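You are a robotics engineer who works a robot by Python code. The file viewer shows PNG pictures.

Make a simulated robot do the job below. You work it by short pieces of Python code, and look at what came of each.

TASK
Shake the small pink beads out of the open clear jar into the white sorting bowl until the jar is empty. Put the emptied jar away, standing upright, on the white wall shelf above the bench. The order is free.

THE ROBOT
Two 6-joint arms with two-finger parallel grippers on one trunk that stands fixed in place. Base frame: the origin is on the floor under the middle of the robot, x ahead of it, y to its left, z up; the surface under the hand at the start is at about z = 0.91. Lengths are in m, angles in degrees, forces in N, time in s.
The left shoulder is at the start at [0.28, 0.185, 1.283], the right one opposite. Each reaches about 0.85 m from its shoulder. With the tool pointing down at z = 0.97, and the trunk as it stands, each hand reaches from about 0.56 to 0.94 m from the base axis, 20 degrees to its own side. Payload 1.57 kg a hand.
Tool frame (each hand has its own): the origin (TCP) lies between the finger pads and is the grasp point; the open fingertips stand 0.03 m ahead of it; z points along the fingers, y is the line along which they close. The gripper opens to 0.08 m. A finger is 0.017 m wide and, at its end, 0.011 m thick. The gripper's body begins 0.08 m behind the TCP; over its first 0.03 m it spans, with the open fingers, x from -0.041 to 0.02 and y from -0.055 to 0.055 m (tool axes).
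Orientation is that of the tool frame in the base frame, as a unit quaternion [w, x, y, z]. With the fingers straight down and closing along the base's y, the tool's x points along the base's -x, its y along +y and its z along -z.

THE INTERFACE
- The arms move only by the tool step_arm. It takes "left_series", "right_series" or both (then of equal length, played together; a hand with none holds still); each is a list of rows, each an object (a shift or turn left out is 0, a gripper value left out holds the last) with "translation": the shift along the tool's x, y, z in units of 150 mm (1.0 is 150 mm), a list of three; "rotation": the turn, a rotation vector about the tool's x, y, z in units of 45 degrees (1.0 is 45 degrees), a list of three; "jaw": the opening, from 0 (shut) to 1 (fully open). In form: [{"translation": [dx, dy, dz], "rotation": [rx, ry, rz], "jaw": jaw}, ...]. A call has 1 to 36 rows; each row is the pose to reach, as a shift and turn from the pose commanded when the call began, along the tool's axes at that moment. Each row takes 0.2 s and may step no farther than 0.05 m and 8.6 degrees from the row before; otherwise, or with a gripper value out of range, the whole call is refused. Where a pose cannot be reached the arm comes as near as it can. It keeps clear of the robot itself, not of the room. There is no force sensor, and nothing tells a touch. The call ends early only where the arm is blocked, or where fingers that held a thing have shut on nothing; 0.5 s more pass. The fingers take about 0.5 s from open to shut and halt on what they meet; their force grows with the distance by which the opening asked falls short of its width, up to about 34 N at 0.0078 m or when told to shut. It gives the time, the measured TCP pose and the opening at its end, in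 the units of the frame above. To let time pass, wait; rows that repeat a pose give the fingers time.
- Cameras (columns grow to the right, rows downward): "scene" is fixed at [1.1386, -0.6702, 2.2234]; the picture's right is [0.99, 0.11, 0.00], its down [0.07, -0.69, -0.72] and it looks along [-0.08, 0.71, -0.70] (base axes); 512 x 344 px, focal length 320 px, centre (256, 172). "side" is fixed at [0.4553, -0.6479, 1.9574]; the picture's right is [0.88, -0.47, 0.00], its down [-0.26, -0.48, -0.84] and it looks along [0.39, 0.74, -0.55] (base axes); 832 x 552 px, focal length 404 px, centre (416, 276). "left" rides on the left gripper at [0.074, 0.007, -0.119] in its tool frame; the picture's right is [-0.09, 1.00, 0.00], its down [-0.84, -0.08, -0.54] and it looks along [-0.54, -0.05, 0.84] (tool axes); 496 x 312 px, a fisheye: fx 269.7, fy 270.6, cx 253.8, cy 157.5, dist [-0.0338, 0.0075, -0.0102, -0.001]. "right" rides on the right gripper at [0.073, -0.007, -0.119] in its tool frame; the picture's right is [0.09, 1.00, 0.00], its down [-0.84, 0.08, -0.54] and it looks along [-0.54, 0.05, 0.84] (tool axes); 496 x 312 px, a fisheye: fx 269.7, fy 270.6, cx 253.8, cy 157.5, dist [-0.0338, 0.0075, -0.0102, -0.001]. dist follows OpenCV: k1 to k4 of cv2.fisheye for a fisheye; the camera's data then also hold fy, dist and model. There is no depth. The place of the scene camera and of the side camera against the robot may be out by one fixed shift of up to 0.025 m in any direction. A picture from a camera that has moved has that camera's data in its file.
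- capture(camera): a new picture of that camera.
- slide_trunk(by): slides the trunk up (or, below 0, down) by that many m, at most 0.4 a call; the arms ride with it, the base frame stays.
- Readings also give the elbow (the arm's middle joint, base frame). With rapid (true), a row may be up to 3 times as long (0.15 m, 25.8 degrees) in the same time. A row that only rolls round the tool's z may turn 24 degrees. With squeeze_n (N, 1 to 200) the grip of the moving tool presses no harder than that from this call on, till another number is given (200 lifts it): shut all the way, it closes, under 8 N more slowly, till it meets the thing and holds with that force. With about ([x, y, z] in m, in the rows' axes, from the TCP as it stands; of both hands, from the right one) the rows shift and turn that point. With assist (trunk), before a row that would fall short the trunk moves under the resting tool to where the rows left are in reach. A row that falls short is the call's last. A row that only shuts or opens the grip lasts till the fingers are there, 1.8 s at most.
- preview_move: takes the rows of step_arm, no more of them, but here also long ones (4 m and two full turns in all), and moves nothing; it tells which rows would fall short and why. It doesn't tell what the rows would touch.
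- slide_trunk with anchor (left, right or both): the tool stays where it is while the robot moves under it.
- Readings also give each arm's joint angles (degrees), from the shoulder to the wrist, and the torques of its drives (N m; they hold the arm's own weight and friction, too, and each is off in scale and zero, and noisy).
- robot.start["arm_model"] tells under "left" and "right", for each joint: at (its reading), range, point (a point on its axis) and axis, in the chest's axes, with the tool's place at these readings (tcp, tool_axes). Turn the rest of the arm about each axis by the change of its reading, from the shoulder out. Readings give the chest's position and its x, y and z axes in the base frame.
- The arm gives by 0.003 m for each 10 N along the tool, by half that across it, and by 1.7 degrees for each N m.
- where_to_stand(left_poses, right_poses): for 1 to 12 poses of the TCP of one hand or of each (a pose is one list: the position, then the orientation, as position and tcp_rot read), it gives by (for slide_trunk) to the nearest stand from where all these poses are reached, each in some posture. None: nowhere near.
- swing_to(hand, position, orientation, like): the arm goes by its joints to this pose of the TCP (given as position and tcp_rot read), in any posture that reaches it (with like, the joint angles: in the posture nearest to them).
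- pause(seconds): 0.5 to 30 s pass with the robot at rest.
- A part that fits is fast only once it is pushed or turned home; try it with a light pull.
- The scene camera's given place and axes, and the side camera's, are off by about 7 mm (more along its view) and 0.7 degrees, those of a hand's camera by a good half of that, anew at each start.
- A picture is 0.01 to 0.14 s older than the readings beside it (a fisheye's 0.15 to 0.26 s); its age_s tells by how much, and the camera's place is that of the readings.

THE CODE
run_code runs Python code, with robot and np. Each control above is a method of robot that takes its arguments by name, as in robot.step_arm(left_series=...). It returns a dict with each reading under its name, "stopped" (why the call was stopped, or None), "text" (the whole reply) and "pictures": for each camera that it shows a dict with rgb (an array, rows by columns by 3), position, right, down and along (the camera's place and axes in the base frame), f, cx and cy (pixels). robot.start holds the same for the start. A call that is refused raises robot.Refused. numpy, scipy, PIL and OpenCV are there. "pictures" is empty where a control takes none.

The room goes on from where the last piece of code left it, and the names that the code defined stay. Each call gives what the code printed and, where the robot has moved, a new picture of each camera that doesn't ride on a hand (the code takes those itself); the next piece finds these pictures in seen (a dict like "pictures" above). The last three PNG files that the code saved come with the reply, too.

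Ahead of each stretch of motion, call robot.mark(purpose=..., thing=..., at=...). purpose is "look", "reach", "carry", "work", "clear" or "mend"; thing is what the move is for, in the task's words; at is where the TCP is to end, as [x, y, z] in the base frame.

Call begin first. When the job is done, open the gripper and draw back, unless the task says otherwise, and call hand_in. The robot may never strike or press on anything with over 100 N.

Request:
begin()

```text
The code runs in /workdir/runs/start0.
time_s: 0.0
left_position: [0.6357, 0.184, 1.4864]
left_tcp_rot: [0.0, 0.0, 1.0, -0.001]
left_width: 0.0802
left_joint angles: [0.0, 8.2, 0.0, 67.2, 0.0, 104.6, 0.0]
left_joint torques: [0.12, -9.54, -0.01, -3.87, -0.03, 0.08, 0.03]
left_elbow: [0.3602, 0.1839, 1.6046]
right_position: [0.6362, -0.1839, 1.3108]
right_tcp_rot: [0.0, 0.0, 1.0, 0.0]
right_width: 0.0799
right_joint angles: [0.0, 6.0, 0.0, 104.6, 0.0, 69.4, 0.0]
right_joint torques: [-0.22, -8.92, 0.3, -6.04, -0.03, 0.04, 0.02]
right_elbow: [0.353, -0.181, 1.6052]
trunk travel left (down, up): [-0.878, 0.112]
chest position: [0.2802, -0.0003, 1.2825]
chest axes: [[1.0, 0.0, -0.0001], [0.0, 1.0, 0.0], [0.0001, 0.0, 1.0]]
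at 0 s; pictures: scene, side
```

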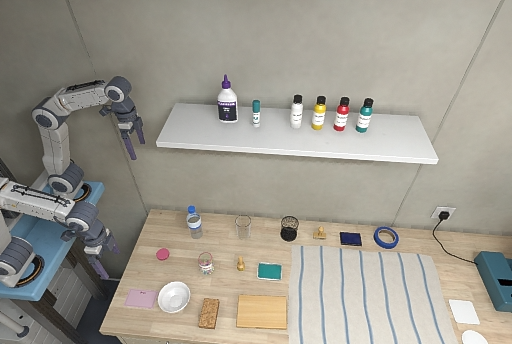

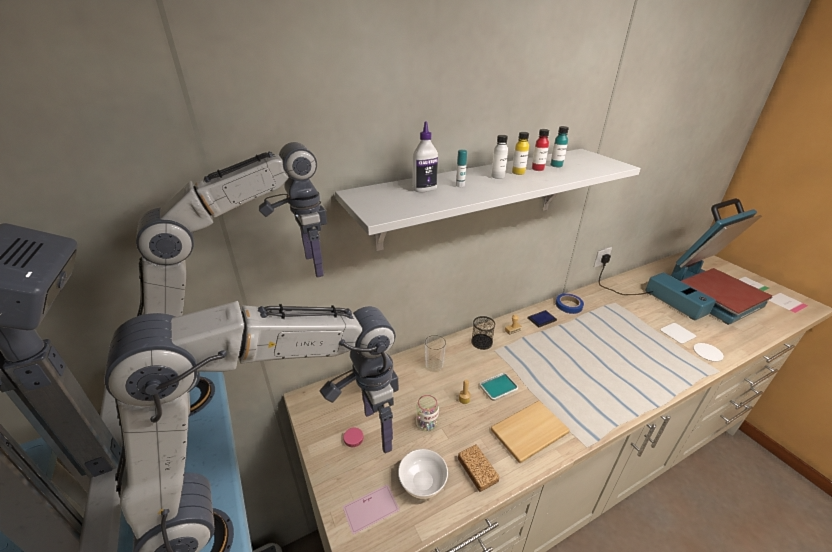

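```python
from PIL import Image
import cv2, json
print(robot.start.keys())
for k,v in robot.start.items():
    if k not in('pictures','text'): print(k,v)
for c,p in robot.start['pictures'].items():
    print(c,{k:v for k,v in p.items() if k!='rgb'})
def crop(p,box,s,name):
    im=Image.fromarray(p['rgb']).crop(box); im=im.resize((im.width*s,im.height*s),Image.BICUBIC); im.save(name)
P=robot.start['pictures']
crop(P['scene'],(110,190,310,344),6,'a.png')
crop(P['side'],(320,320,540,530),5,'b.png')
```

```text
dict_keys(['stopped', 'text', 'time_s', 'left_position', 'left_tcp_rot', 'left_width', 'left_joint angles', 'left_joint torques', 'left_elbow', 'right_position', 'right_tcp_rot', 'right_width', 'right_joint angles', 'right_joint torques', 'right_elbow', 'trunk travel left (down, up)', 'chest position', 'chest axes', 'pictures', 'arm_model'])
stopped None
time_s 0.0
left_position [0.6357, 0.184, 1.4864]
left_tcp_rot [0.0, 0.0, 1.0, -0.001]
left_width 0.0802
left_joint angles [0.0, 8.2, 0.0, 67.2, 0.0, 104.6, 0.0]
left_joint torques [0.12, -9.54, -0.01, -3.87, -0.03, 0.08, 0.03]
left_elbow [0.3602, 0.1839, 1.6046]
right_position [0.6362, -0.1839, 1.3108]
right_tcp_rot [0.0, 0.0, 1.0, 0.0]
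right_width 0.0799
right_joint angles [0.0, 6.0, 0.0, 104.6, 0.0, 69.4, 0.0]
right_joint torques [-0.22, -8.92, 0.3, -6.04, -0.03, 0.04, 0.02]
right_elbow [0.353, -0.181, 1.6052]
trunk travel left (down, up) [-0.878, 0.112]
chest position [0.2802, -0.0003, 1.2825]
chest axes [[1.0, 0.0, -0.0001], [0.0, 1.0, 0.0], [0.0001, 0.0, 1.0]]
arm_model {'left': {'at': [0.01, 8.22, 0.0, 67.16, 0.0, 104.59, -0.02], 'range': [[-112.0, 112.0], [-18.0, 155.0], [0.0, 0.0], [2.0, 147.0], [-164.0, 164.0], [-115.0, 115.0], [-172.0, 172.0]], 'point': [[-0.0001, 0.185, -0.0999], [-0.0001, 0.185, 0.0001], [0.014, 0.185, 0.0977], [0.082, 0.185, 0.3203], [0.1633, 0.185, 0.3782], [0.355, 0.1851, 0.4282], [0.355, 0.1851, 0.3582]], 'axis': [[-0.0001, 0.0, 1.0], [-0.0002, 1.0, 0.0], [0.0, 0.0, 0.0], [-0.0002, 1.0, 0.0], [-0.9676, -0.0002, -0.2525], [-0.0002, 1.0, 0.0], [-0.0005, 0.0, 1.0]], 'slides': [False, False, False, False, False, False, False], 'tcp': [0.3551, 0.1851, 0.2032], 'tool_axes': [[-1.0, 0.0002, -0.0005], [0.0002, 1.0, 0.0], [0.0005, 0.0, -1.0]]}, 'right': {'at': [0.0, 6.04, 0.0, 104.6, -0.01, 69.35, 0.01], 'range': [[-112.0, 112.0], [-18.0, 155.0], [0.0, 0.0], [2.0, 147.0], [-164.0, 164.0], [-115.0, 115.0], [-172.0, 172.0]], 'point': [[-0.0001, -0.185, -0.0999], [-0.0001, -0.185, 0.0001], [0.0103, -0.185, 0.0982], [0.0697, -0.185, 0.3232], [0.1695, -0.185, 0.3235], [0.355, -0.185, 0.2537], [0.355, -0.185, 0.1837]], 'axis': [[0.0001, 0.0, -1.0], [0.0, 1.0, 0.0], [0.0, 0.0, 0.0], [0.0, 1.0, 0.0], [0.9358, 0.0, -0.3524], [0.0, 1.0, -0.0001], [0.0002, -0.0001, -1.0]], 'slides': [False, False, False, False, False, False, False], 'tcp': [0.355, -0.185, 0.0287], 'tool_axes': [[-1.0, 0.0002, -0.0002], [0.0002, 1.0, -0.0001], [0.0002, -0.0001, -1.0]]}}
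scene {'position': array([ 1.1386, -0.6702,  2.2234]), 'right': array([0.9943, 0.1066, 0.    ]), 'down': array([ 0.0742, -0.6927, -0.7174]), 'along': array([-0.0764,  0.7133, -0.6967]), 'f': 320.2, 'cx': 256.0, 'cy': 172.0, 'age_s': 0.111}
right {'position': array([ 0.5615, -0.193 ,  1.4316]), 'right': array([-9.260e-02,  9.957e-01, -3.000e-04]), 'down': array([0.8368, 0.0779, 0.5421]), 'along': array([ 0.5397,  0.05  , -0.8403]), 'f': 269.7, 'cx': 253.8, 'cy': 157.5, 'fy': 270.6, 'dist': array([-0.0338,  0.0075, -0.0102, -0.001 ]), 'model': 'fisheye', 'age_s': 0.171}
left {'position': array([0.563 , 0.1916, 1.6052]), 'right': array([ 0.0921,  0.9957, -0.0015]), 'down': array([ 0.8362, -0.0765,  0.5431]), 'along': array([ 0.5407, -0.0513, -0.8397]), 'f': 269.7, 'cx': 253.8, 'cy': 157.5, 'fy': 270.6, 'dist': array([-0.0338,  0.0075, -0.0102, -0.001 ]), 'model': 'fisheye', 'age_s': 0.19}
side {'position': array([ 0.4553, -0.6479,  1.9574]), 'right': array([ 0.8844, -0.4667,  0.    ]), 'down': array([-0.2552, -0.4836, -0.8372]), 'along': array([ 0.3908,  0.7404, -0.5469]), 'f': 403.9, 'cx': 416.0, 'cy': 276.0, 'age_s': 0.096}
at 0 s; pictures: a.png, b.png
```

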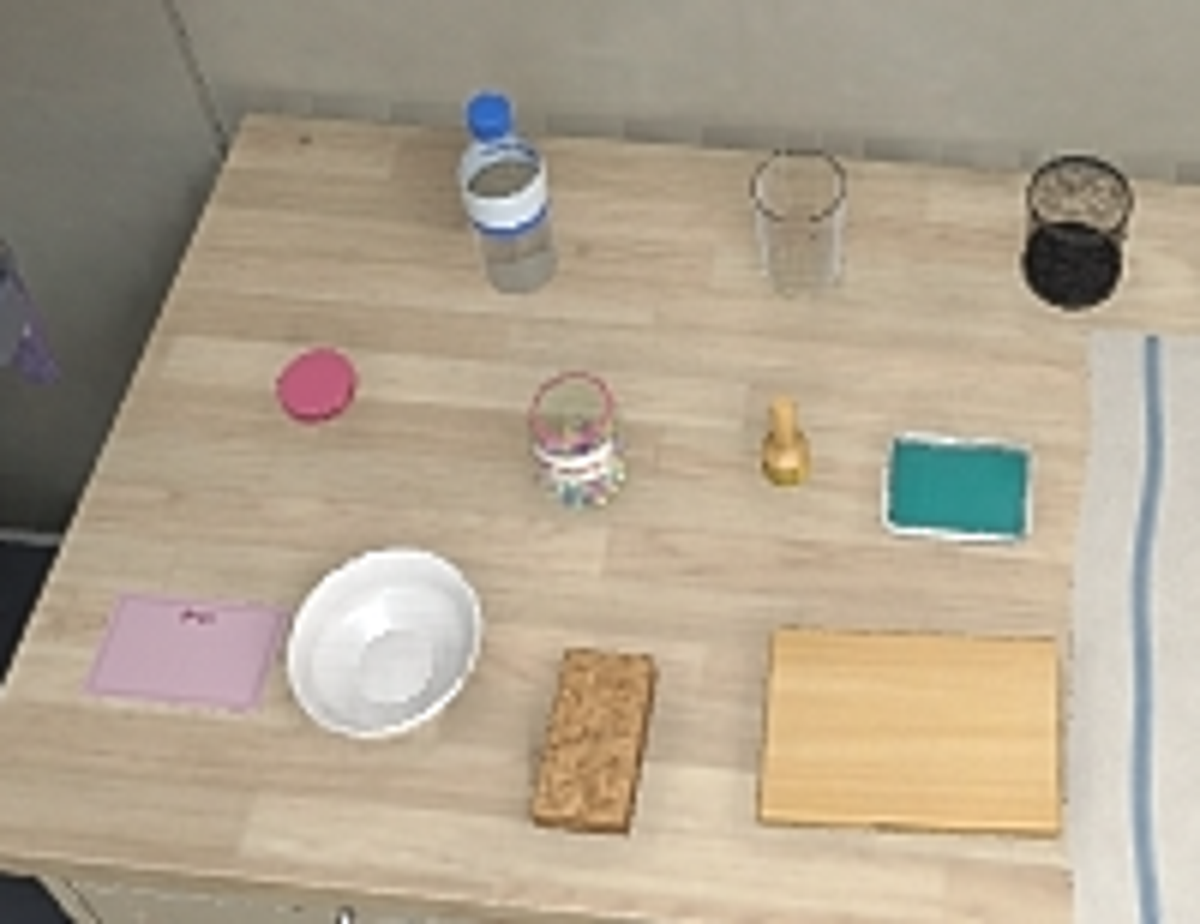

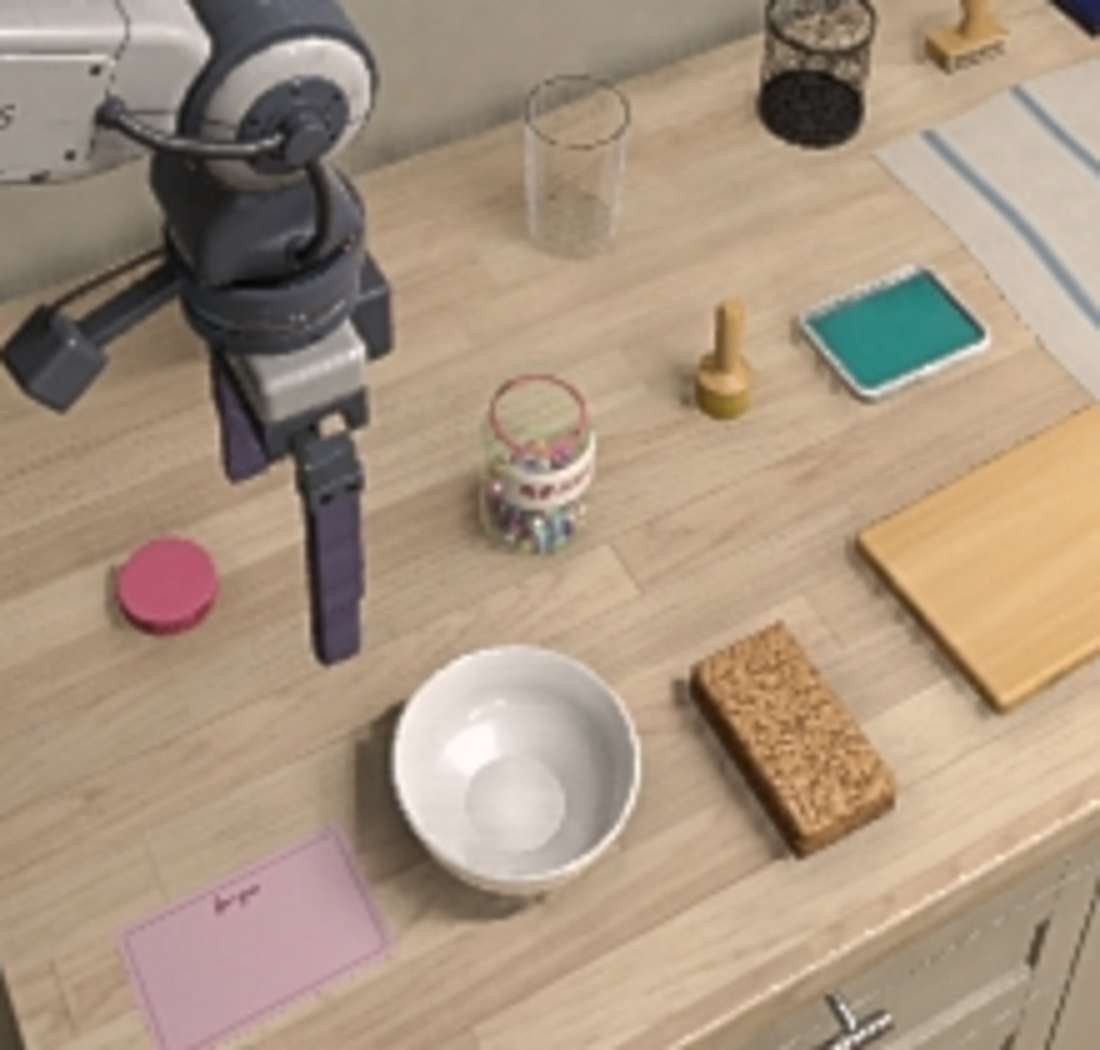

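```python
crop(P['left'],(0,0,496,312),3,'a.png')
crop(P['right'],(0,0,496,312),3,'b.png')
crop(P['side'],(300,100,660,280),4,'c.png')
```

```text
at 0 s; pictures: a.png, b.png, c.png
```

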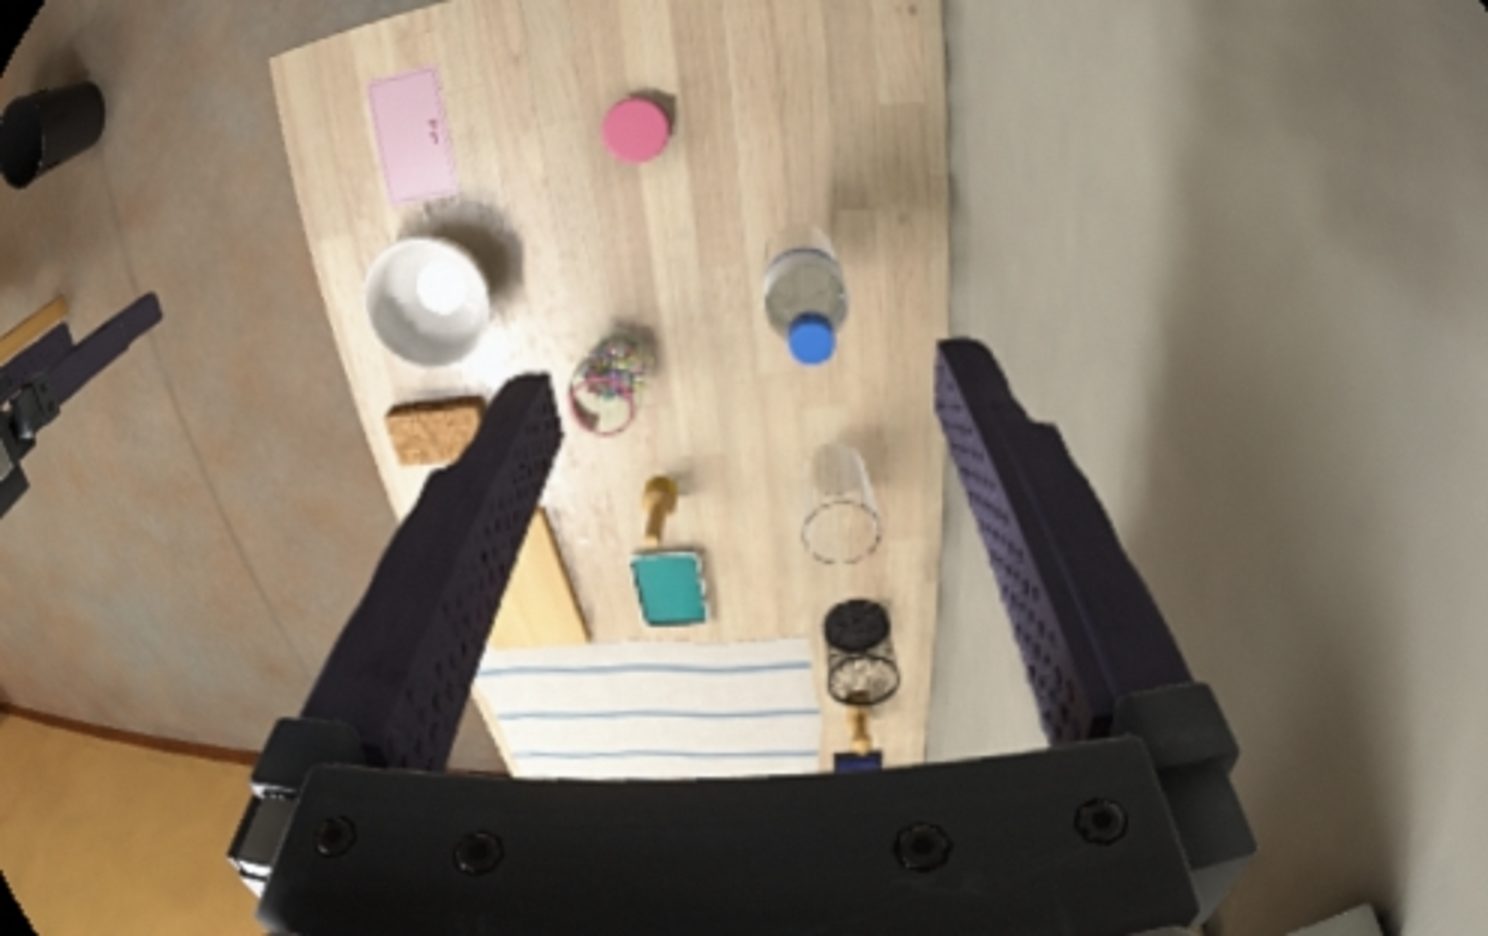

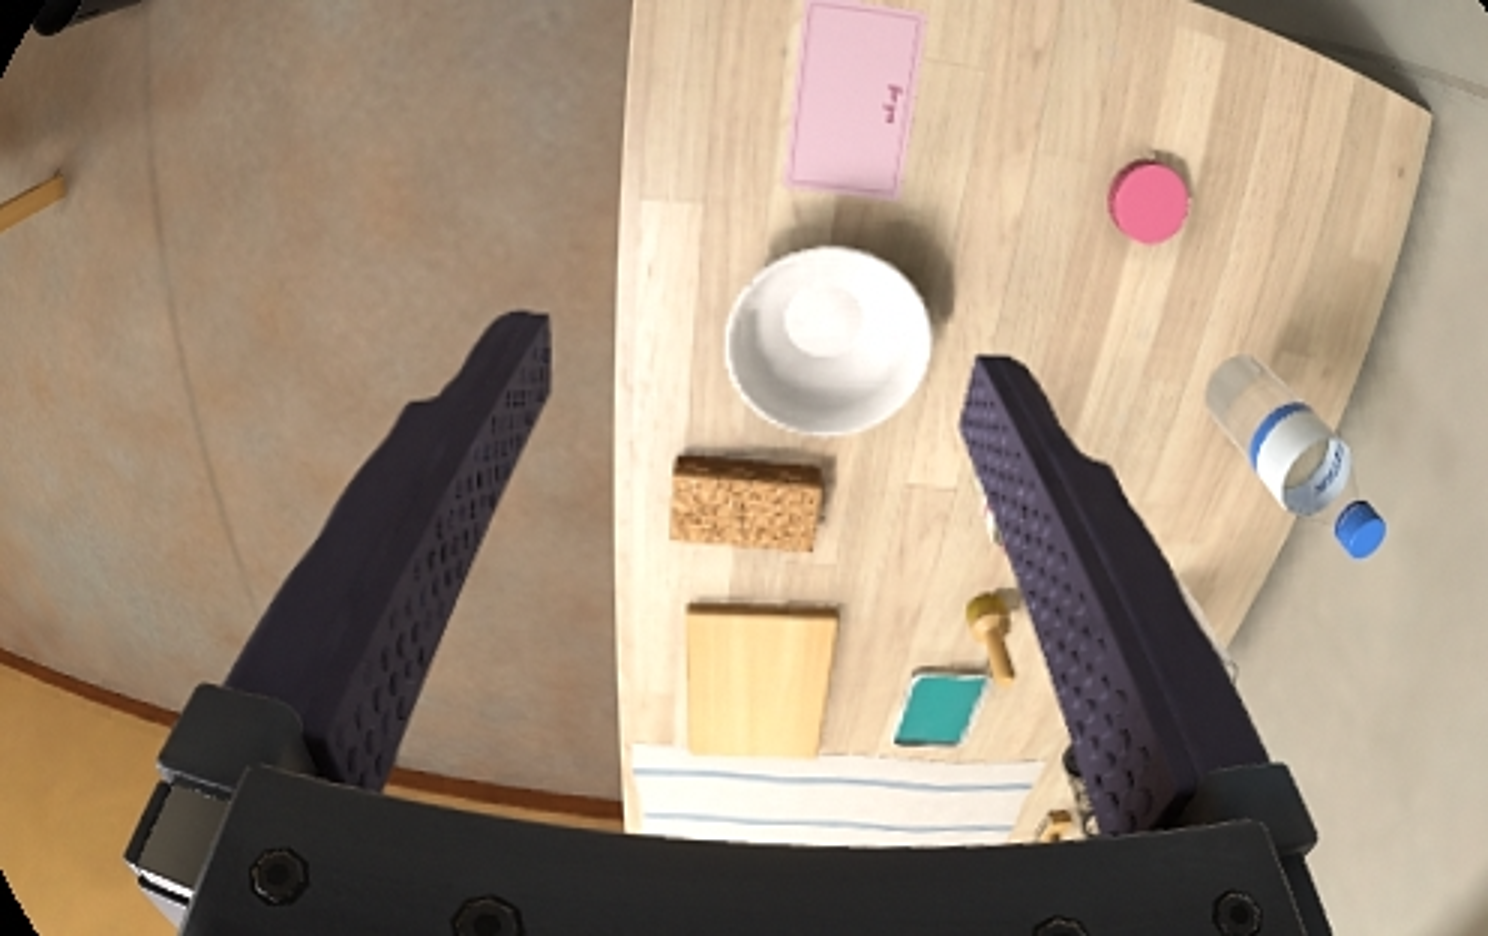

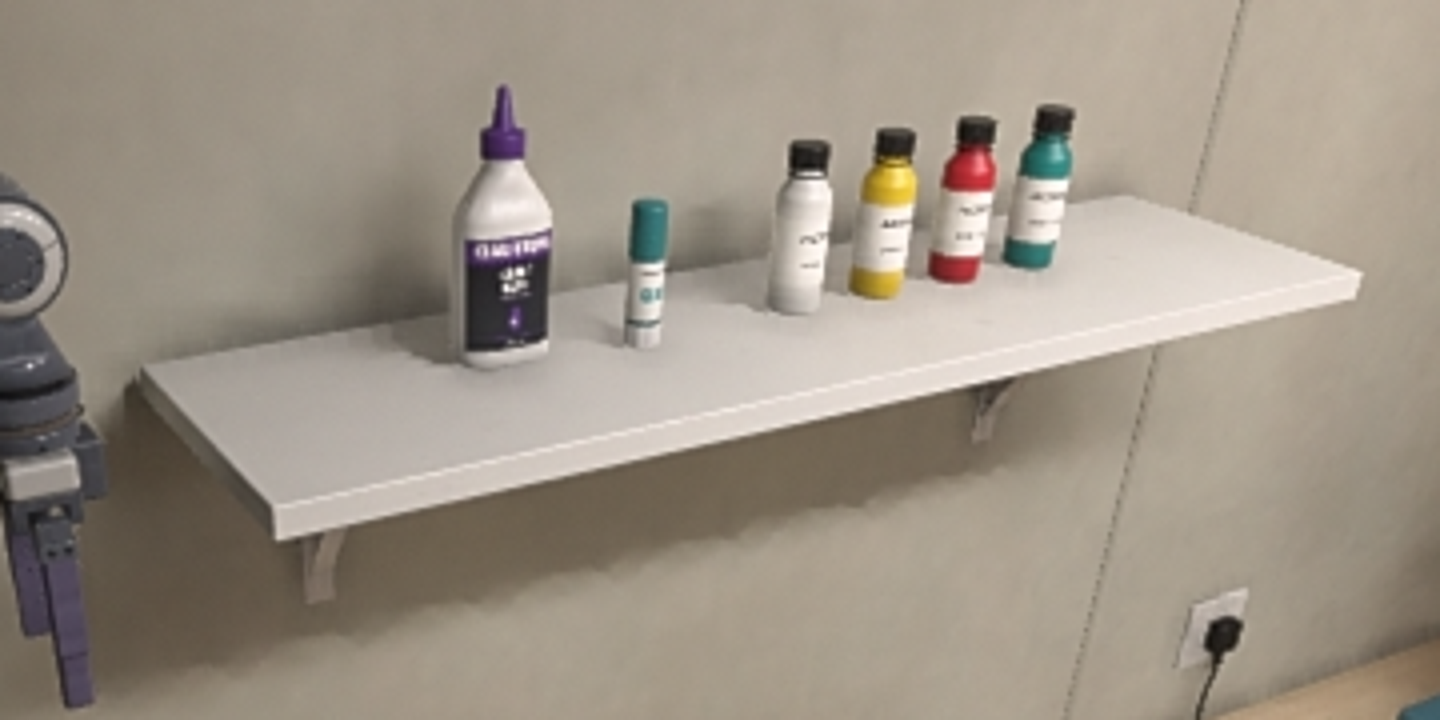

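```python
from scipy.spatial.transform import Rotation as R, Slerp
from scipy.optimize import least_squares
def ray(p,u,v):
    if p.get('model')=='fisheye':
        K=np.array([[p['f'],0,p['cx']],[0,p['fy'],p['cy']],[0,0,1]])
        x,y=cv2.fisheye.undistortPoints(np.array([[[u,v]]],float),K,np.array(p['dist'],float))[0,0]
    else:
        x,y=(u-p['cx'])/p['f'],(v-p['cy'])/p['f']
    d=np.array(p['right'])*x+np.array(p['down'])*y+np.array(p['along'])
    return np.array(p['position'],float),d/np.linalg.norm(d)
def proj(p,X):
    X=np.atleast_2d(np.array(X,float))-p['position']
    x,y,z=X@p['right'],X@p['down'],X@p['along']
    if p.get('model')=='fisheye':
        r=np.hypot(x,y); t=np.arctan2(r,z); k=p['dist']
        td=t*(1+k[0]*t**2+k[1]*t**4+k[2]*t**6+k[3]*t**8)
        return np.c_[p['f']*td*x/np.maximum(r,1e-9)+p['cx'],p['fy']*td*y/np.maximum(r,1e-9)+p['cy']]
    return np.c_[p['f']*x/z+p['cx'],p['f']*y/z+p['cy']]
def tri(obs):
    A=np.zeros((3,3));b=np.zeros(3)
    for p,u,v in obs:
        o,d=ray(p,u,v);M=np.eye(3)-np.outer(d,d);A+=M;b+=M@o
    X=np.linalg.solve(A,b)
    return X,[np.round(proj(p,X)[0]-[u,v],1) for p,u,v in obs]
def onz(p,u,v,z):
    o,d=ray(p,u,v);return o+d*(z-o[2])/d[2]
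np.set_printoptions(precision=4,suppress=True,linewidth=150)
sc=lambda u,v:('scene',110+u/6,190+v/6)
sd=lambda u,v:('side',320+u/5,320+v/5)
lf=lambda u,v:('left',u/3,v/3)
rt=lambda u,v:('right',u/3,v/3)
pts={
'lid':[sc(316,383),sd(167,581),lf(636,131),rt(1149,205)],
'bowlrim':[sc(384,641),sd(517,764),lf(427,301),rt(828,340)],
'jarrim':[sc(572,411),sd(538,415),lf(602,405)],
'cap':[sc(489,108),lf(812,342),rt(1364,533)],
'glassrim':[sc(798,186),sd(578,111),lf(841,532)],
'card1':[sc(121,594),sd(117,936),lf(436,67),rt(926,13)],
'card2':[sc(287,604),sd(334,826),lf(459,195),rt(899,198)],
'card3':[sc(256,711),sd(396,944),lf(392,206),rt(786,187)],
'board1':[sc(773,628),sd(857,538),rt(838,612)],
'stamp':[sc(783,402),sd(731,305),lf(653,538),rt(1005,675)],
'corner':[sc(246,116),rt(1432,112)],
}
for k,o in pts.items():
    X,e=tri([(P[c],u,v) for c,u,v in o]);print(k,X,e)
    h=[(P[c],u,v) for c,u,v in o if c in('left','right')]
    f=[(P[c],u,v) for c,u,v in o if c not in('left','right')]
    if len(h)==2: print('   hand',tri(h))
    if len(f)==2: print('   fix',tri(f))
crop(P['scene'],(100,60,300,180),7,'a.png')
crop(P['scene'],(280,60,480,180),7,'b.png')
```

```text
lid [0.6396 0.0736 0.9381] [array([ 2.2, -1. ]), array([ 2.3, -1.5]), array([-2.8, -4.4]), array([-0.2, -1.7])]
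   hand (array([0.6484, 0.0783, 0.9321]), [array([-0.1, -1.7]), array([-0.4,  2. ])])
   fix (array([0.6318, 0.068 , 0.941 ]), [array([ 0. , -0.4]), array([0.4, 0.6])])
bowlrim [ 0.7558 -0.1317  0.9666] [array([ 1.7, -0.6]), array([ 2.3, -1.7]), array([-2.4, -3.4]), array([ 0.8, -1.2])]
   hand (array([ 0.7667, -0.1318,  0.9553]), [array([ 0.1, -1.2]), array([-0.4,  1.6])])
   fix (array([ 0.749 , -0.1332,  0.9652]), [array([ 0. , -0.2]), array([0.2, 0.3])])
jarrim [0.8529 0.025  1.0141] [array([ 1.2, -0.6]), array([ 1.4, -1.7]), array([-2.2, -4. ])]
   fix (array([0.8477, 0.0233, 1.0112]), [array([ 0., -0.]), array([0.1, 0.1])])
cap [0.7668 0.1985 1.1283] [array([ 1.6, -0.5]), array([-3.1, -3.2]), array([1.4, 0.6])]
   hand (array([0.7745, 0.2046, 1.1202]), [array([ 0.1, -1.4]), array([-0.4,  1.4])])
glassrim [0.9868 0.2168 1.0385] [array([ 0.7, -0.1]), array([ 0.3, -1.8]), array([-1.7, -2.7])]
   fix (array([0.9839, 0.2156, 1.0352]), [array([0.1, 0.5]), array([-0.3, -0.5])])
card1 [ 0.5487 -0.0956  0.9204] [array([ 2.4, -1.2]), array([ 2.8, -0.9]), array([-2.1, -5. ]), array([-1.3,  0. ])]
   hand (array([ 0.556 , -0.0927,  0.92  ]), [array([-0.6, -2.7]), array([-0.3,  3.9])])
   fix (array([ 0.5419, -0.1008,  0.9256]), [array([ 0.1, -0.7]), array([0.6, 1.2])])
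card2 [ 0.6695 -0.095   0.9256] [array([ 2.1, -0.6]), array([ 3. , -2.2]), array([-2.4, -4.9]), array([-0. , -0.9])]
   hand (array([ 0.6793, -0.0932,  0.9178]), [array([-0.1, -2.2]), array([-0.5,  3. ])])
   fix (array([ 0.6606, -0.0968,  0.9235]), [array([ 0. , -0.2]), array([0.2, 0.3])])
card3 [ 0.6706 -0.1664  0.9222] [array([ 2.1, -1.3]), array([ 3. , -0.6]), array([-2.2, -3.4]), array([ 0.5, -1.3])]
   hand (array([ 0.6797, -0.1668,  0.9114]), [array([-0.1, -1.4]), array([-0.3,  1.9])])
   fix (array([ 0.6634, -0.1688,  0.9233]), [array([ 0.1, -1. ]), array([0.8, 1.5])])
board1 [ 1.0036 -0.088   0.9401] [array([-0.3,  0.4]), array([ 0.8, -1.3]), array([ 0.3, -1.1])]
   fix (array([ 1.0041, -0.0835,  0.9306]), [array([0. , 0.4]), array([-0.3, -0.5])])
stamp [0.9989 0.0443 1.0129] [array([0.8, 0.3]), array([ 1.1, -1.8]), array([-2. , -2.3]), array([ 1.8, -0.6])]
   hand (array([1.0138, 0.0464, 1.0022]), [array([ 0.1, -0.4]), array([-0.1,  0.5])])
   fix (array([0.9953, 0.0462, 1.0073]), [array([0. , 0.5]), array([-0.3, -0.5])])
corner [0.5009 0.2972 0.9645] [array([-0.2, -0.5]), array([-1.1,  0.1])]
at 0 s; pictures: a.png, b.png
```

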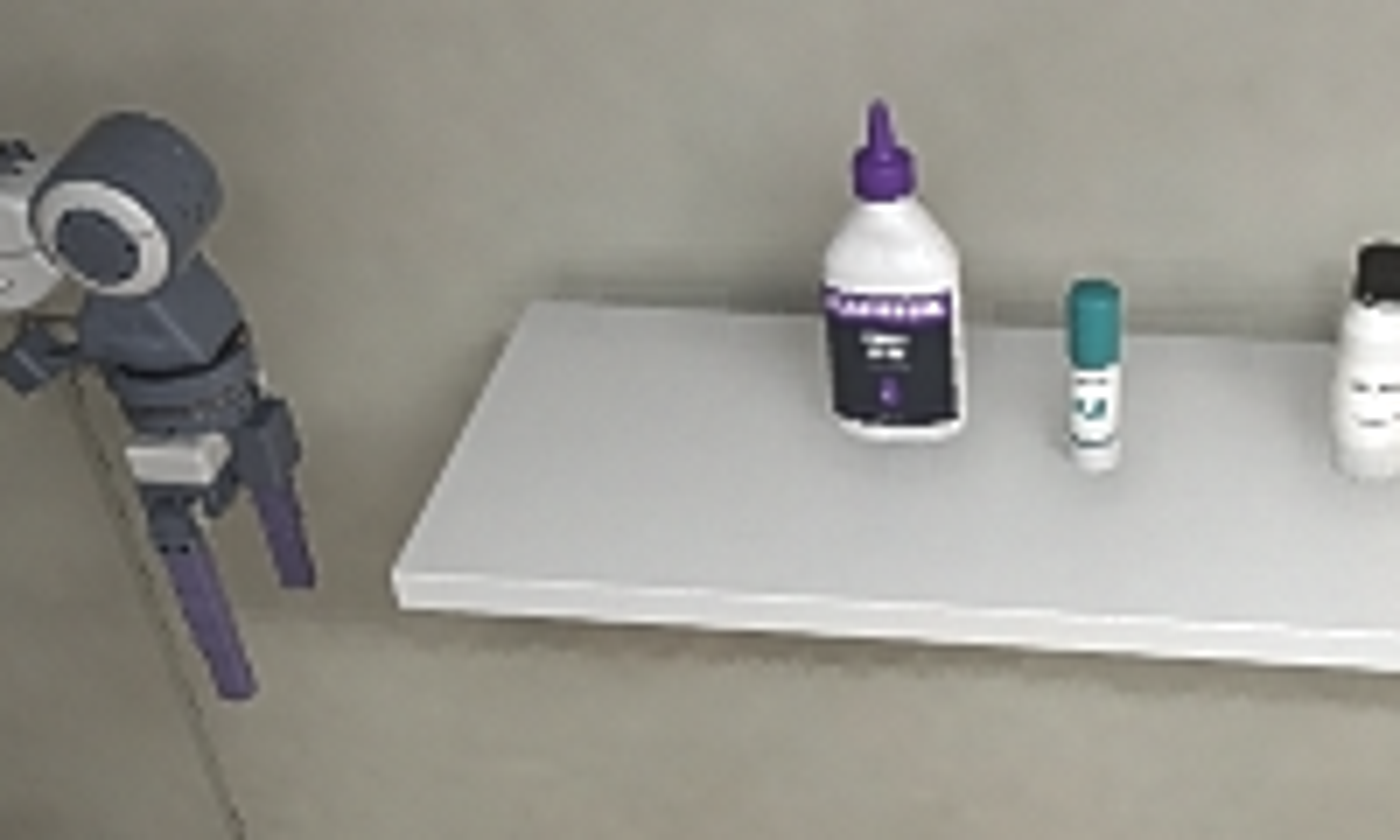

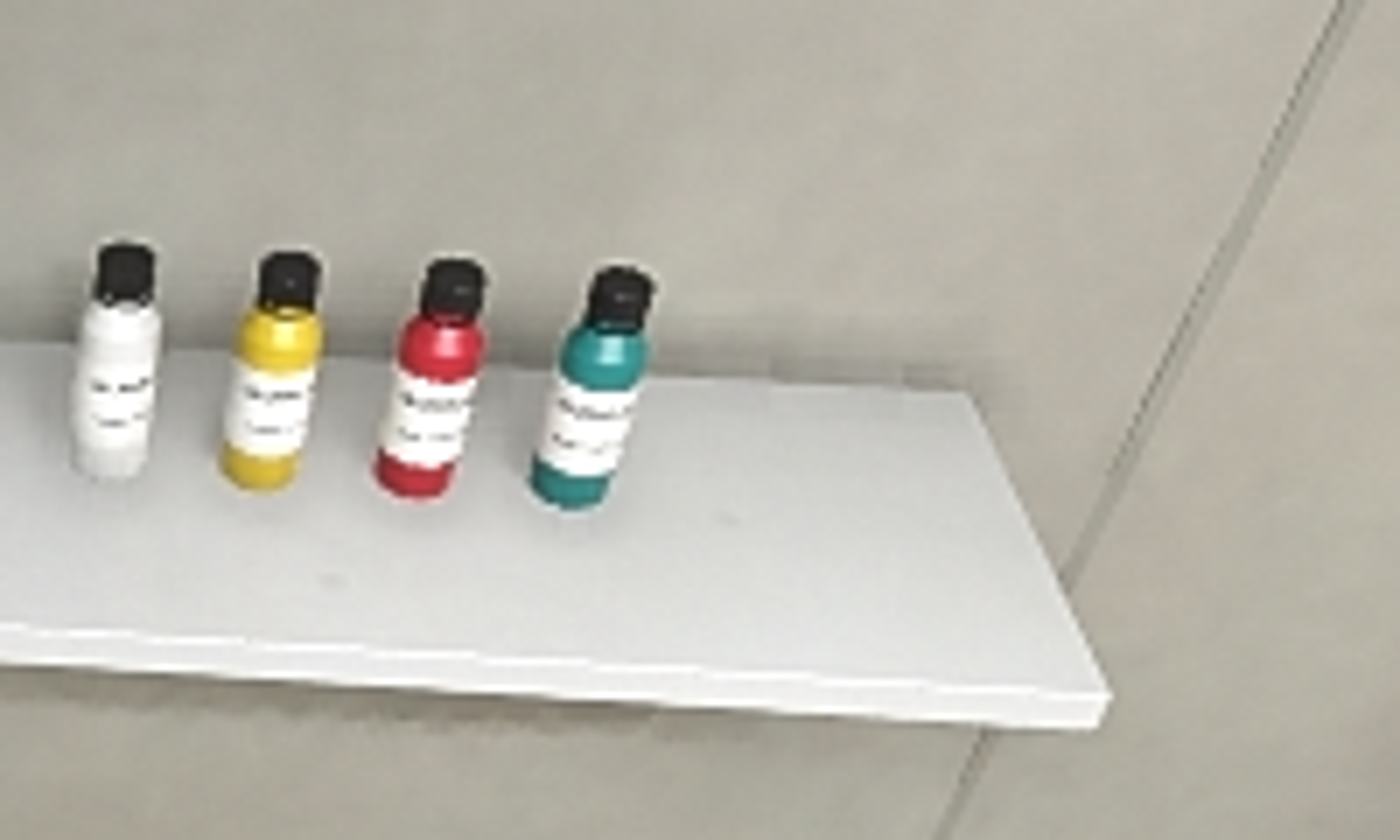

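```python
from PIL import ImageDraw
def Rq(q): return R.from_quat([q[1],q[2],q[3],q[0]])
def qR(r): x,y,z,w=r.as_quat(); return [w,x,y,z]
def view(p,box,s,name,pts=(),lines=()):
    im=Image.fromarray(p['rgb']).crop(box); im=im.resize((im.width*s,im.height*s),Image.BICUBIC)
    d=ImageDraw.Draw(im)
    for X in pts:
        u,v=(proj(p,X)[0]-box[:2])*s; d.ellipse([u-2,v-2,u+2,v+2],fill=(255,0,0))
    for L in lines:
        uv=(proj(p,L)-box[:2])*s; d.line([tuple(x) for x in uv],fill=(0,255,0),width=1)
    if name: im.save(name)
    return im
def cat(ims,name):
    W=sum(i.width for i in ims);H=max(i.height for i in ims);o=Image.new('RGB',(W,H));x=0
    for i in ims:o.paste(i,(x,0));x+=i.width
    o.save(name)
S=robot.start
def tips(h,S=S):
    p=np.array(S[h+'_position']);r=Rq(S[h+'_tcp_rot']);w=S[h+'_width']/2
    return [p+r.apply([[.0085,s*w,.03],[-.0085,s*w,.03],[-.0085,s*(w+.011),.03],[.0085,s*(w+.011),.03],[.0085,s*w,.03]]) for s in(-1,1)]
L=tips('left')+tips('right')
cat([view(P['scene'],(110,115,170,175),12,None,lines=L),view(P['scene'],(75,230,135,290),12,None,lines=L)],'a.png')
cat([view(P['side'],(285,230,345,290),12,None,lines=L),view(P['side'],(350,400,410,460),12,None,lines=L)],'b.png')
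cat([view(P['left'],(150,90,350,170),4,None,lines=L),view(P['right'],(150,90,350,170),4,None,lines=L)],'c.png')
```

```text
at 0 s; pictures: a.png, b.png, c.png
```

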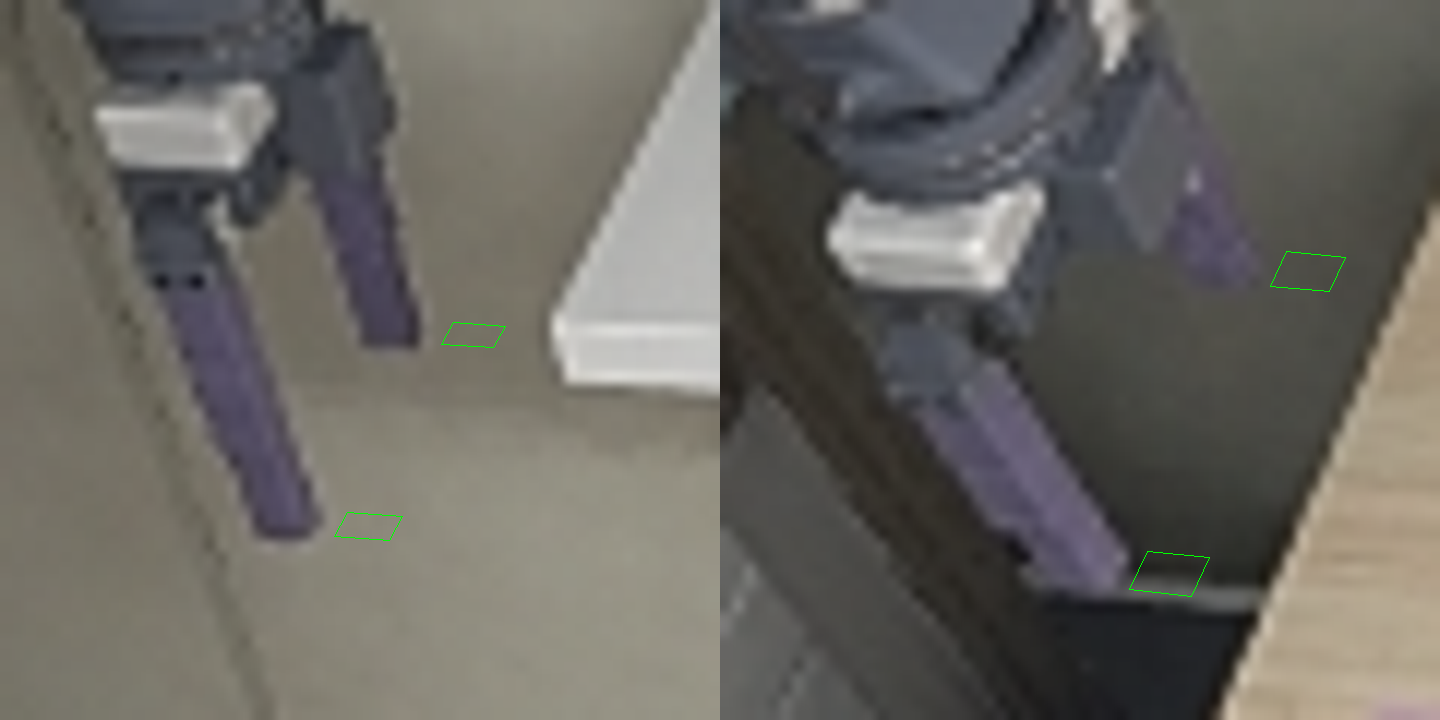

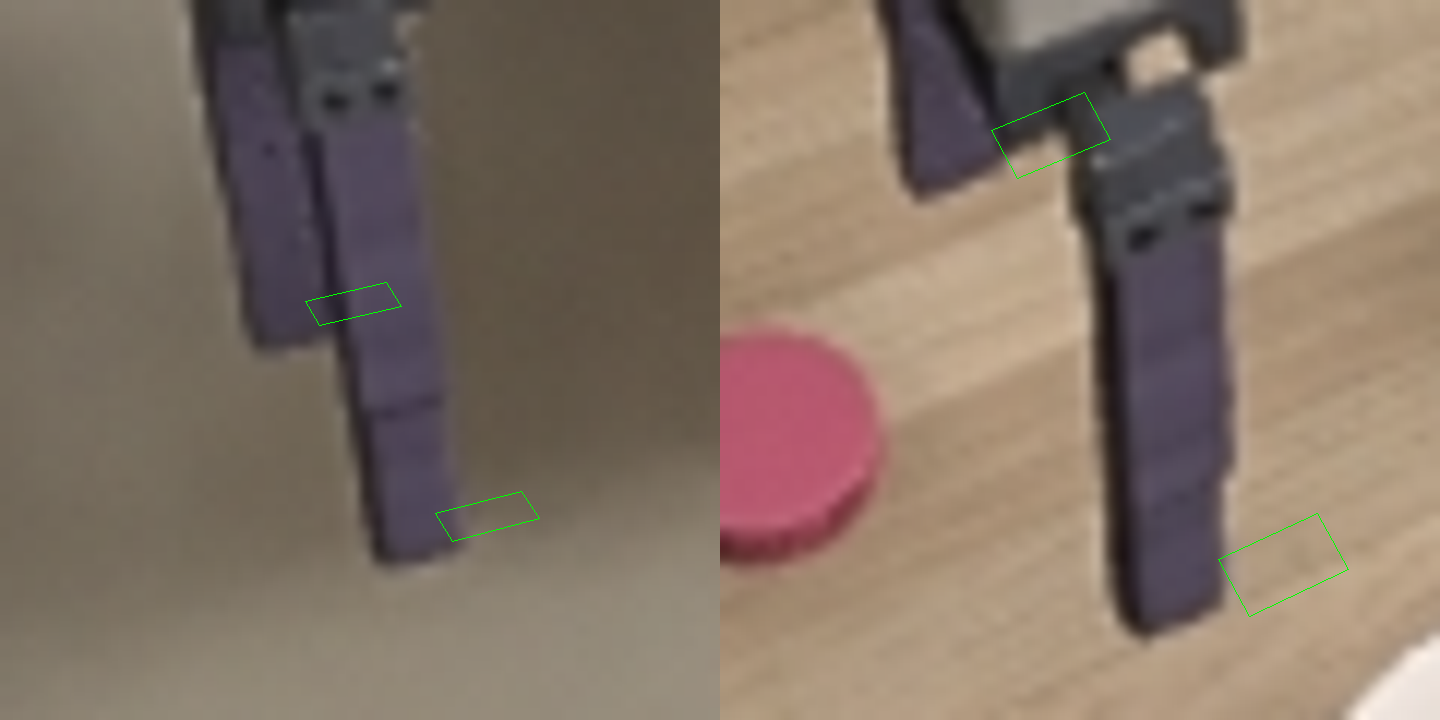

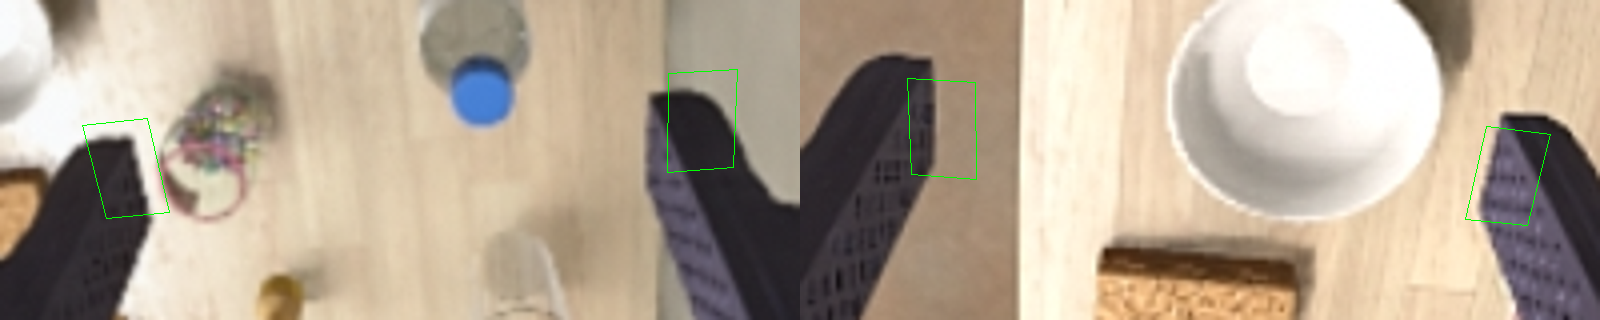

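```python
sa=lambda u,v:('scene',100+u/7,60+v/7)
sb=lambda u,v:('scene',280+u/7,60+v/7)
s2=lambda u,v:('side',300+u/4,100+v/4)
pts.update({'shFL':[sa(394,570),s2(274,507)],'shBL':[sa(530,300),s2(141,366)],'shFR':[sb(1112,693),s2(1362,272)],'shBR':[sb(968,392),s2(1129,194)],
 'glue':[sa(879,101),s2(504,86)],'stick':[sa(1094,289),s2(651,204)],'teal':[sb(625,277),s2(1056,110)],'white':[sb(127,253),s2(809,146)]})
known=[]
def tc(h,i): return tips(h)[i][:4].mean(0)
for c,h,i,o in [('scene','left',0,(-6.8,.1)),('scene','left',1,(-6.8,.1)),('scene','right',0,(-6.9,-.1)),('scene','right',1,(-6.9,-.1)),
   ('side','left',0,(-5.8,2.4)),('side','left',1,(-5.2,2.3)),('side','right',0,(-9.5,2.3)),('side','right',1,(-8.2,2.0))]:
    X=tc(h,i);known.append((c,X,proj(P[c],X)[0]+o,.5))
for c,i,o in [('left',0,(-4.2,4.5)),('left',1,(-4.8,4.8)),('right',0,(-10.4,-4.5)),('right',1,(3.9,-2.7))]:
    X=tips(c)[i][:2].mean(0);known.append((c,X,proj(P[c],X)[0]+o,1.2))
def adj(p,d):
    q=dict(p);M=np.array([p['right'],p['down'],p['along']]).T
    q['position']=p['position']+M@d[:3];M2=M@R.from_rotvec(d[3:6]).as_matrix()
    q['right'],q['down'],q['along']=M2.T
    return q
cams=['scene','side','left','right'];names=list(pts)
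X0=np.array([tri([(P[c],u,v) for c,u,v in pts[k]])[0] for k in names])
def mk(x):
    C={c:adj(P[c],x[6*i:6*i+6]) for i,c in enumerate(cams)}
    C['scene']['position']=C['scene']['position']+x[24:27];C['side']['position']=C['side']['position']+x[24:27]
    return C
def res(x):
    C=mk(x);X=x[27:].reshape(-1,3);r=[]
    for k,Xk in zip(names,X):
        for c,u,v in pts[k]: r+=list((proj(C[c],Xk)[0]-[u,v])/.6)
        if k.startswith('card'): r.append((Xk[2]-.911)/.004); r.append((Xk[2]-X[names.index('card2')][2])/.001)
    for c,Xk,uv,s in known: r+=list((proj(C[c],Xk)[0]-uv)/s)
    for i in range(4):
        f=1 if i<2 else .6
        r+=list(x[6*i:6*i+3]/(np.array([.005,.005,.012])*f))+list(x[6*i+3:6*i+6]/(np.radians(.6)*f))
    r+=list(x[24:27]/.012)
    return np.array(r)
sol=least_squares(res,np.r_[np.zeros(27),X0.ravel()],loss='soft_l1');xs=sol.x
C=mk(xs)
for i,c in enumerate(cams):print(c,xs[6*i:6*i+3],np.degrees(xs[6*i+3:6*i+6]))
print(xs[24:27],sol.cost)
for k in names: print(k,*tri([(C[c],u,v) for c,u,v in pts[k]]))
for c,Xk,uv,s in known: print(c,proj(C[c],Xk)[0]-uv)
```

```text
scene [0.0003 0.0026 0.0027] [0.2562 0.4538 0.4932]
side [ 0.0011 -0.0023 -0.0036] [ 0.194  -0.338  -0.2864]
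left [ 0.0022 -0.0025 -0.0031] [ 0.0107  0.2679 -0.1128]
right [ 0.0013 -0.0005  0.0151] [-0.3846  0.2788 -0.3032]
[ 0.0173 -0.0083  0.0005] 17.582490817020343
lid [0.651  0.0806 0.9232] [array([ 0.2, -0.1]), array([0.3, 0. ]), array([-0.3,  0. ]), array([ 0.4, -0.6])]
bowlrim [ 0.769  -0.1285  0.9545] [array([0.1, 0.2]), array([-0.4,  0. ]), array([-0. ,  0.2]), array([0.1, 0.1])]
jarrim [0.8692 0.0303 1.0007] [array([-0. , -0.1]), array([0.1, 0.2]), array([0.1, 0.1])]
cap [0.7797 0.2104 1.1084] [array([-0.1,  0.4]), array([ 0.5, -0. ]), array([0.2, 0.5])]
glassrim [1.008  0.2284 1.0212] [array([ 0., -0.]), array([-0.1,  0.3]), array([0.1, 0.3])]
card1 [ 0.5594 -0.0921  0.9098] [array([ 0.2, -0.1]), array([ 0.1, -0.4]), array([-0.1, -0.7]), array([-0.7,  0.3])]
card2 [ 0.6814 -0.0912  0.9135] [array([0.2, 0.3]), array([ 0.4, -1. ]), array([-0.3, -0.9]), array([-0.1, -0.1])]
card3 [ 0.6826 -0.1634  0.9111] [array([ 0.3, -0.4]), array([0.1, 0.5]), array([-0.1,  0.3]), array([ 0.1, -0.6])]
board1 [ 1.0265 -0.0799  0.9219] [array([0.1, 0.2]), array([-0.4,  0.1]), array([0.1, 0.4])]
stamp [1.0179 0.0515 0.9972] [array([-0.1,  0.4]), array([-0.1,  0.5]), array([0.3, 0.3]), array([0.5, 0.6])]
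corner [0.5021 0.3431 0.9121] [array([-0.1, -0.4]), array([-0.7,  0. ])]
shFL [0.7528 0.111  1.5657] [array([0. , 0.1]), array([-0., -0.])]
shBL [0.7521 0.3451 1.5671] [array([ 0., -0.]), array([0.1, 0.1])]
shFR [1.6447 0.1074 1.5667] [array([0., 0.]), array([-0.,  0.])]
shBR [1.643  0.3389 1.5687] [array([-0. , -0.1]), array([0.1, 0.2])]
glue [0.9709 0.2498 1.7412] [array([0., 0.]), array([0., 0.])]
stick [1.0703 0.2294 1.6621] [array([0.1, 0.1]), array([-0. , -0.1])]
teal [1.4281 0.2387 1.6826] [array([0.1, 0.2]), array([-0.1, -0.2])]
white [1.2044 0.241  1.6814] [array([0.1, 0.2]), array([-0.1, -0.1])]
scene [-0.3138 -0.1979]
scene [-0.1903 -0.1065]
scene [-0.0575 -0.0976]
scene [ 0.097 -0.057]
side [-0.1567 -0.1811]
side [-0.0087 -0.1349]
side [ 0.2127 -0.0097]
side [0.0607 0.1544]
left [ 0.7586 -0.1821]
left [-0.7872 -0.0792]
right [1.5208 0.0431]
right [-1.0504 -0.0632]
at 0 s; pictures: none, as the robot has not moved
```

```python
D={c:xs[6*i:6*i+6].copy() for i,c in enumerate(cams)};shift=xs[24:27].copy()
def fix(c,p):
    q=adj(p,D[c])
    if c in('scene','side'): q['position']=q['position']+shift
    return q
def cap(c,n=1):
    ps=[robot.capture(camera=c)['pictures'][c] for _ in range(n)]
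    p=fix(c,ps[0]);p['rgb']=np.mean([q['rgb'] for q in ps],0).round().astype(np.uint8);return p
def circ(c,r,rot=None,n=49):
    t=np.linspace(0,2*np.pi,n);X=np.c_[r*np.cos(t),r*np.sin(t),0*t]
    return np.array(c)+(rot.apply(X) if rot is not None else X)
J=np.array([.8692,.0303,.91]);B=np.array([.769,-.1285,.9545])
L=[circ(J+[0,0,.0907],.0265),circ(J,.031),circ(B,.066)]
cat([view(C['side'],(405,385,455,440),14,None,lines=L),view(C['side'],(405,385,455,440),14,None)],'a.png')
cat([view(C['scene'],(188,245,223,283),14,None,lines=L),view(C['left'],(180,100,230,155),10,None,lines=L),view(C['left'],(180,100,230,155),10,None)],'b.png')
cat([view(C['side'],(390,440,460,510),10,None,lines=L),view(C['right'],(230,70,320,160),8,None,lines=L)],'c.png')
```

```text
at 0 s; pictures: a.png, b.png, c.png
```

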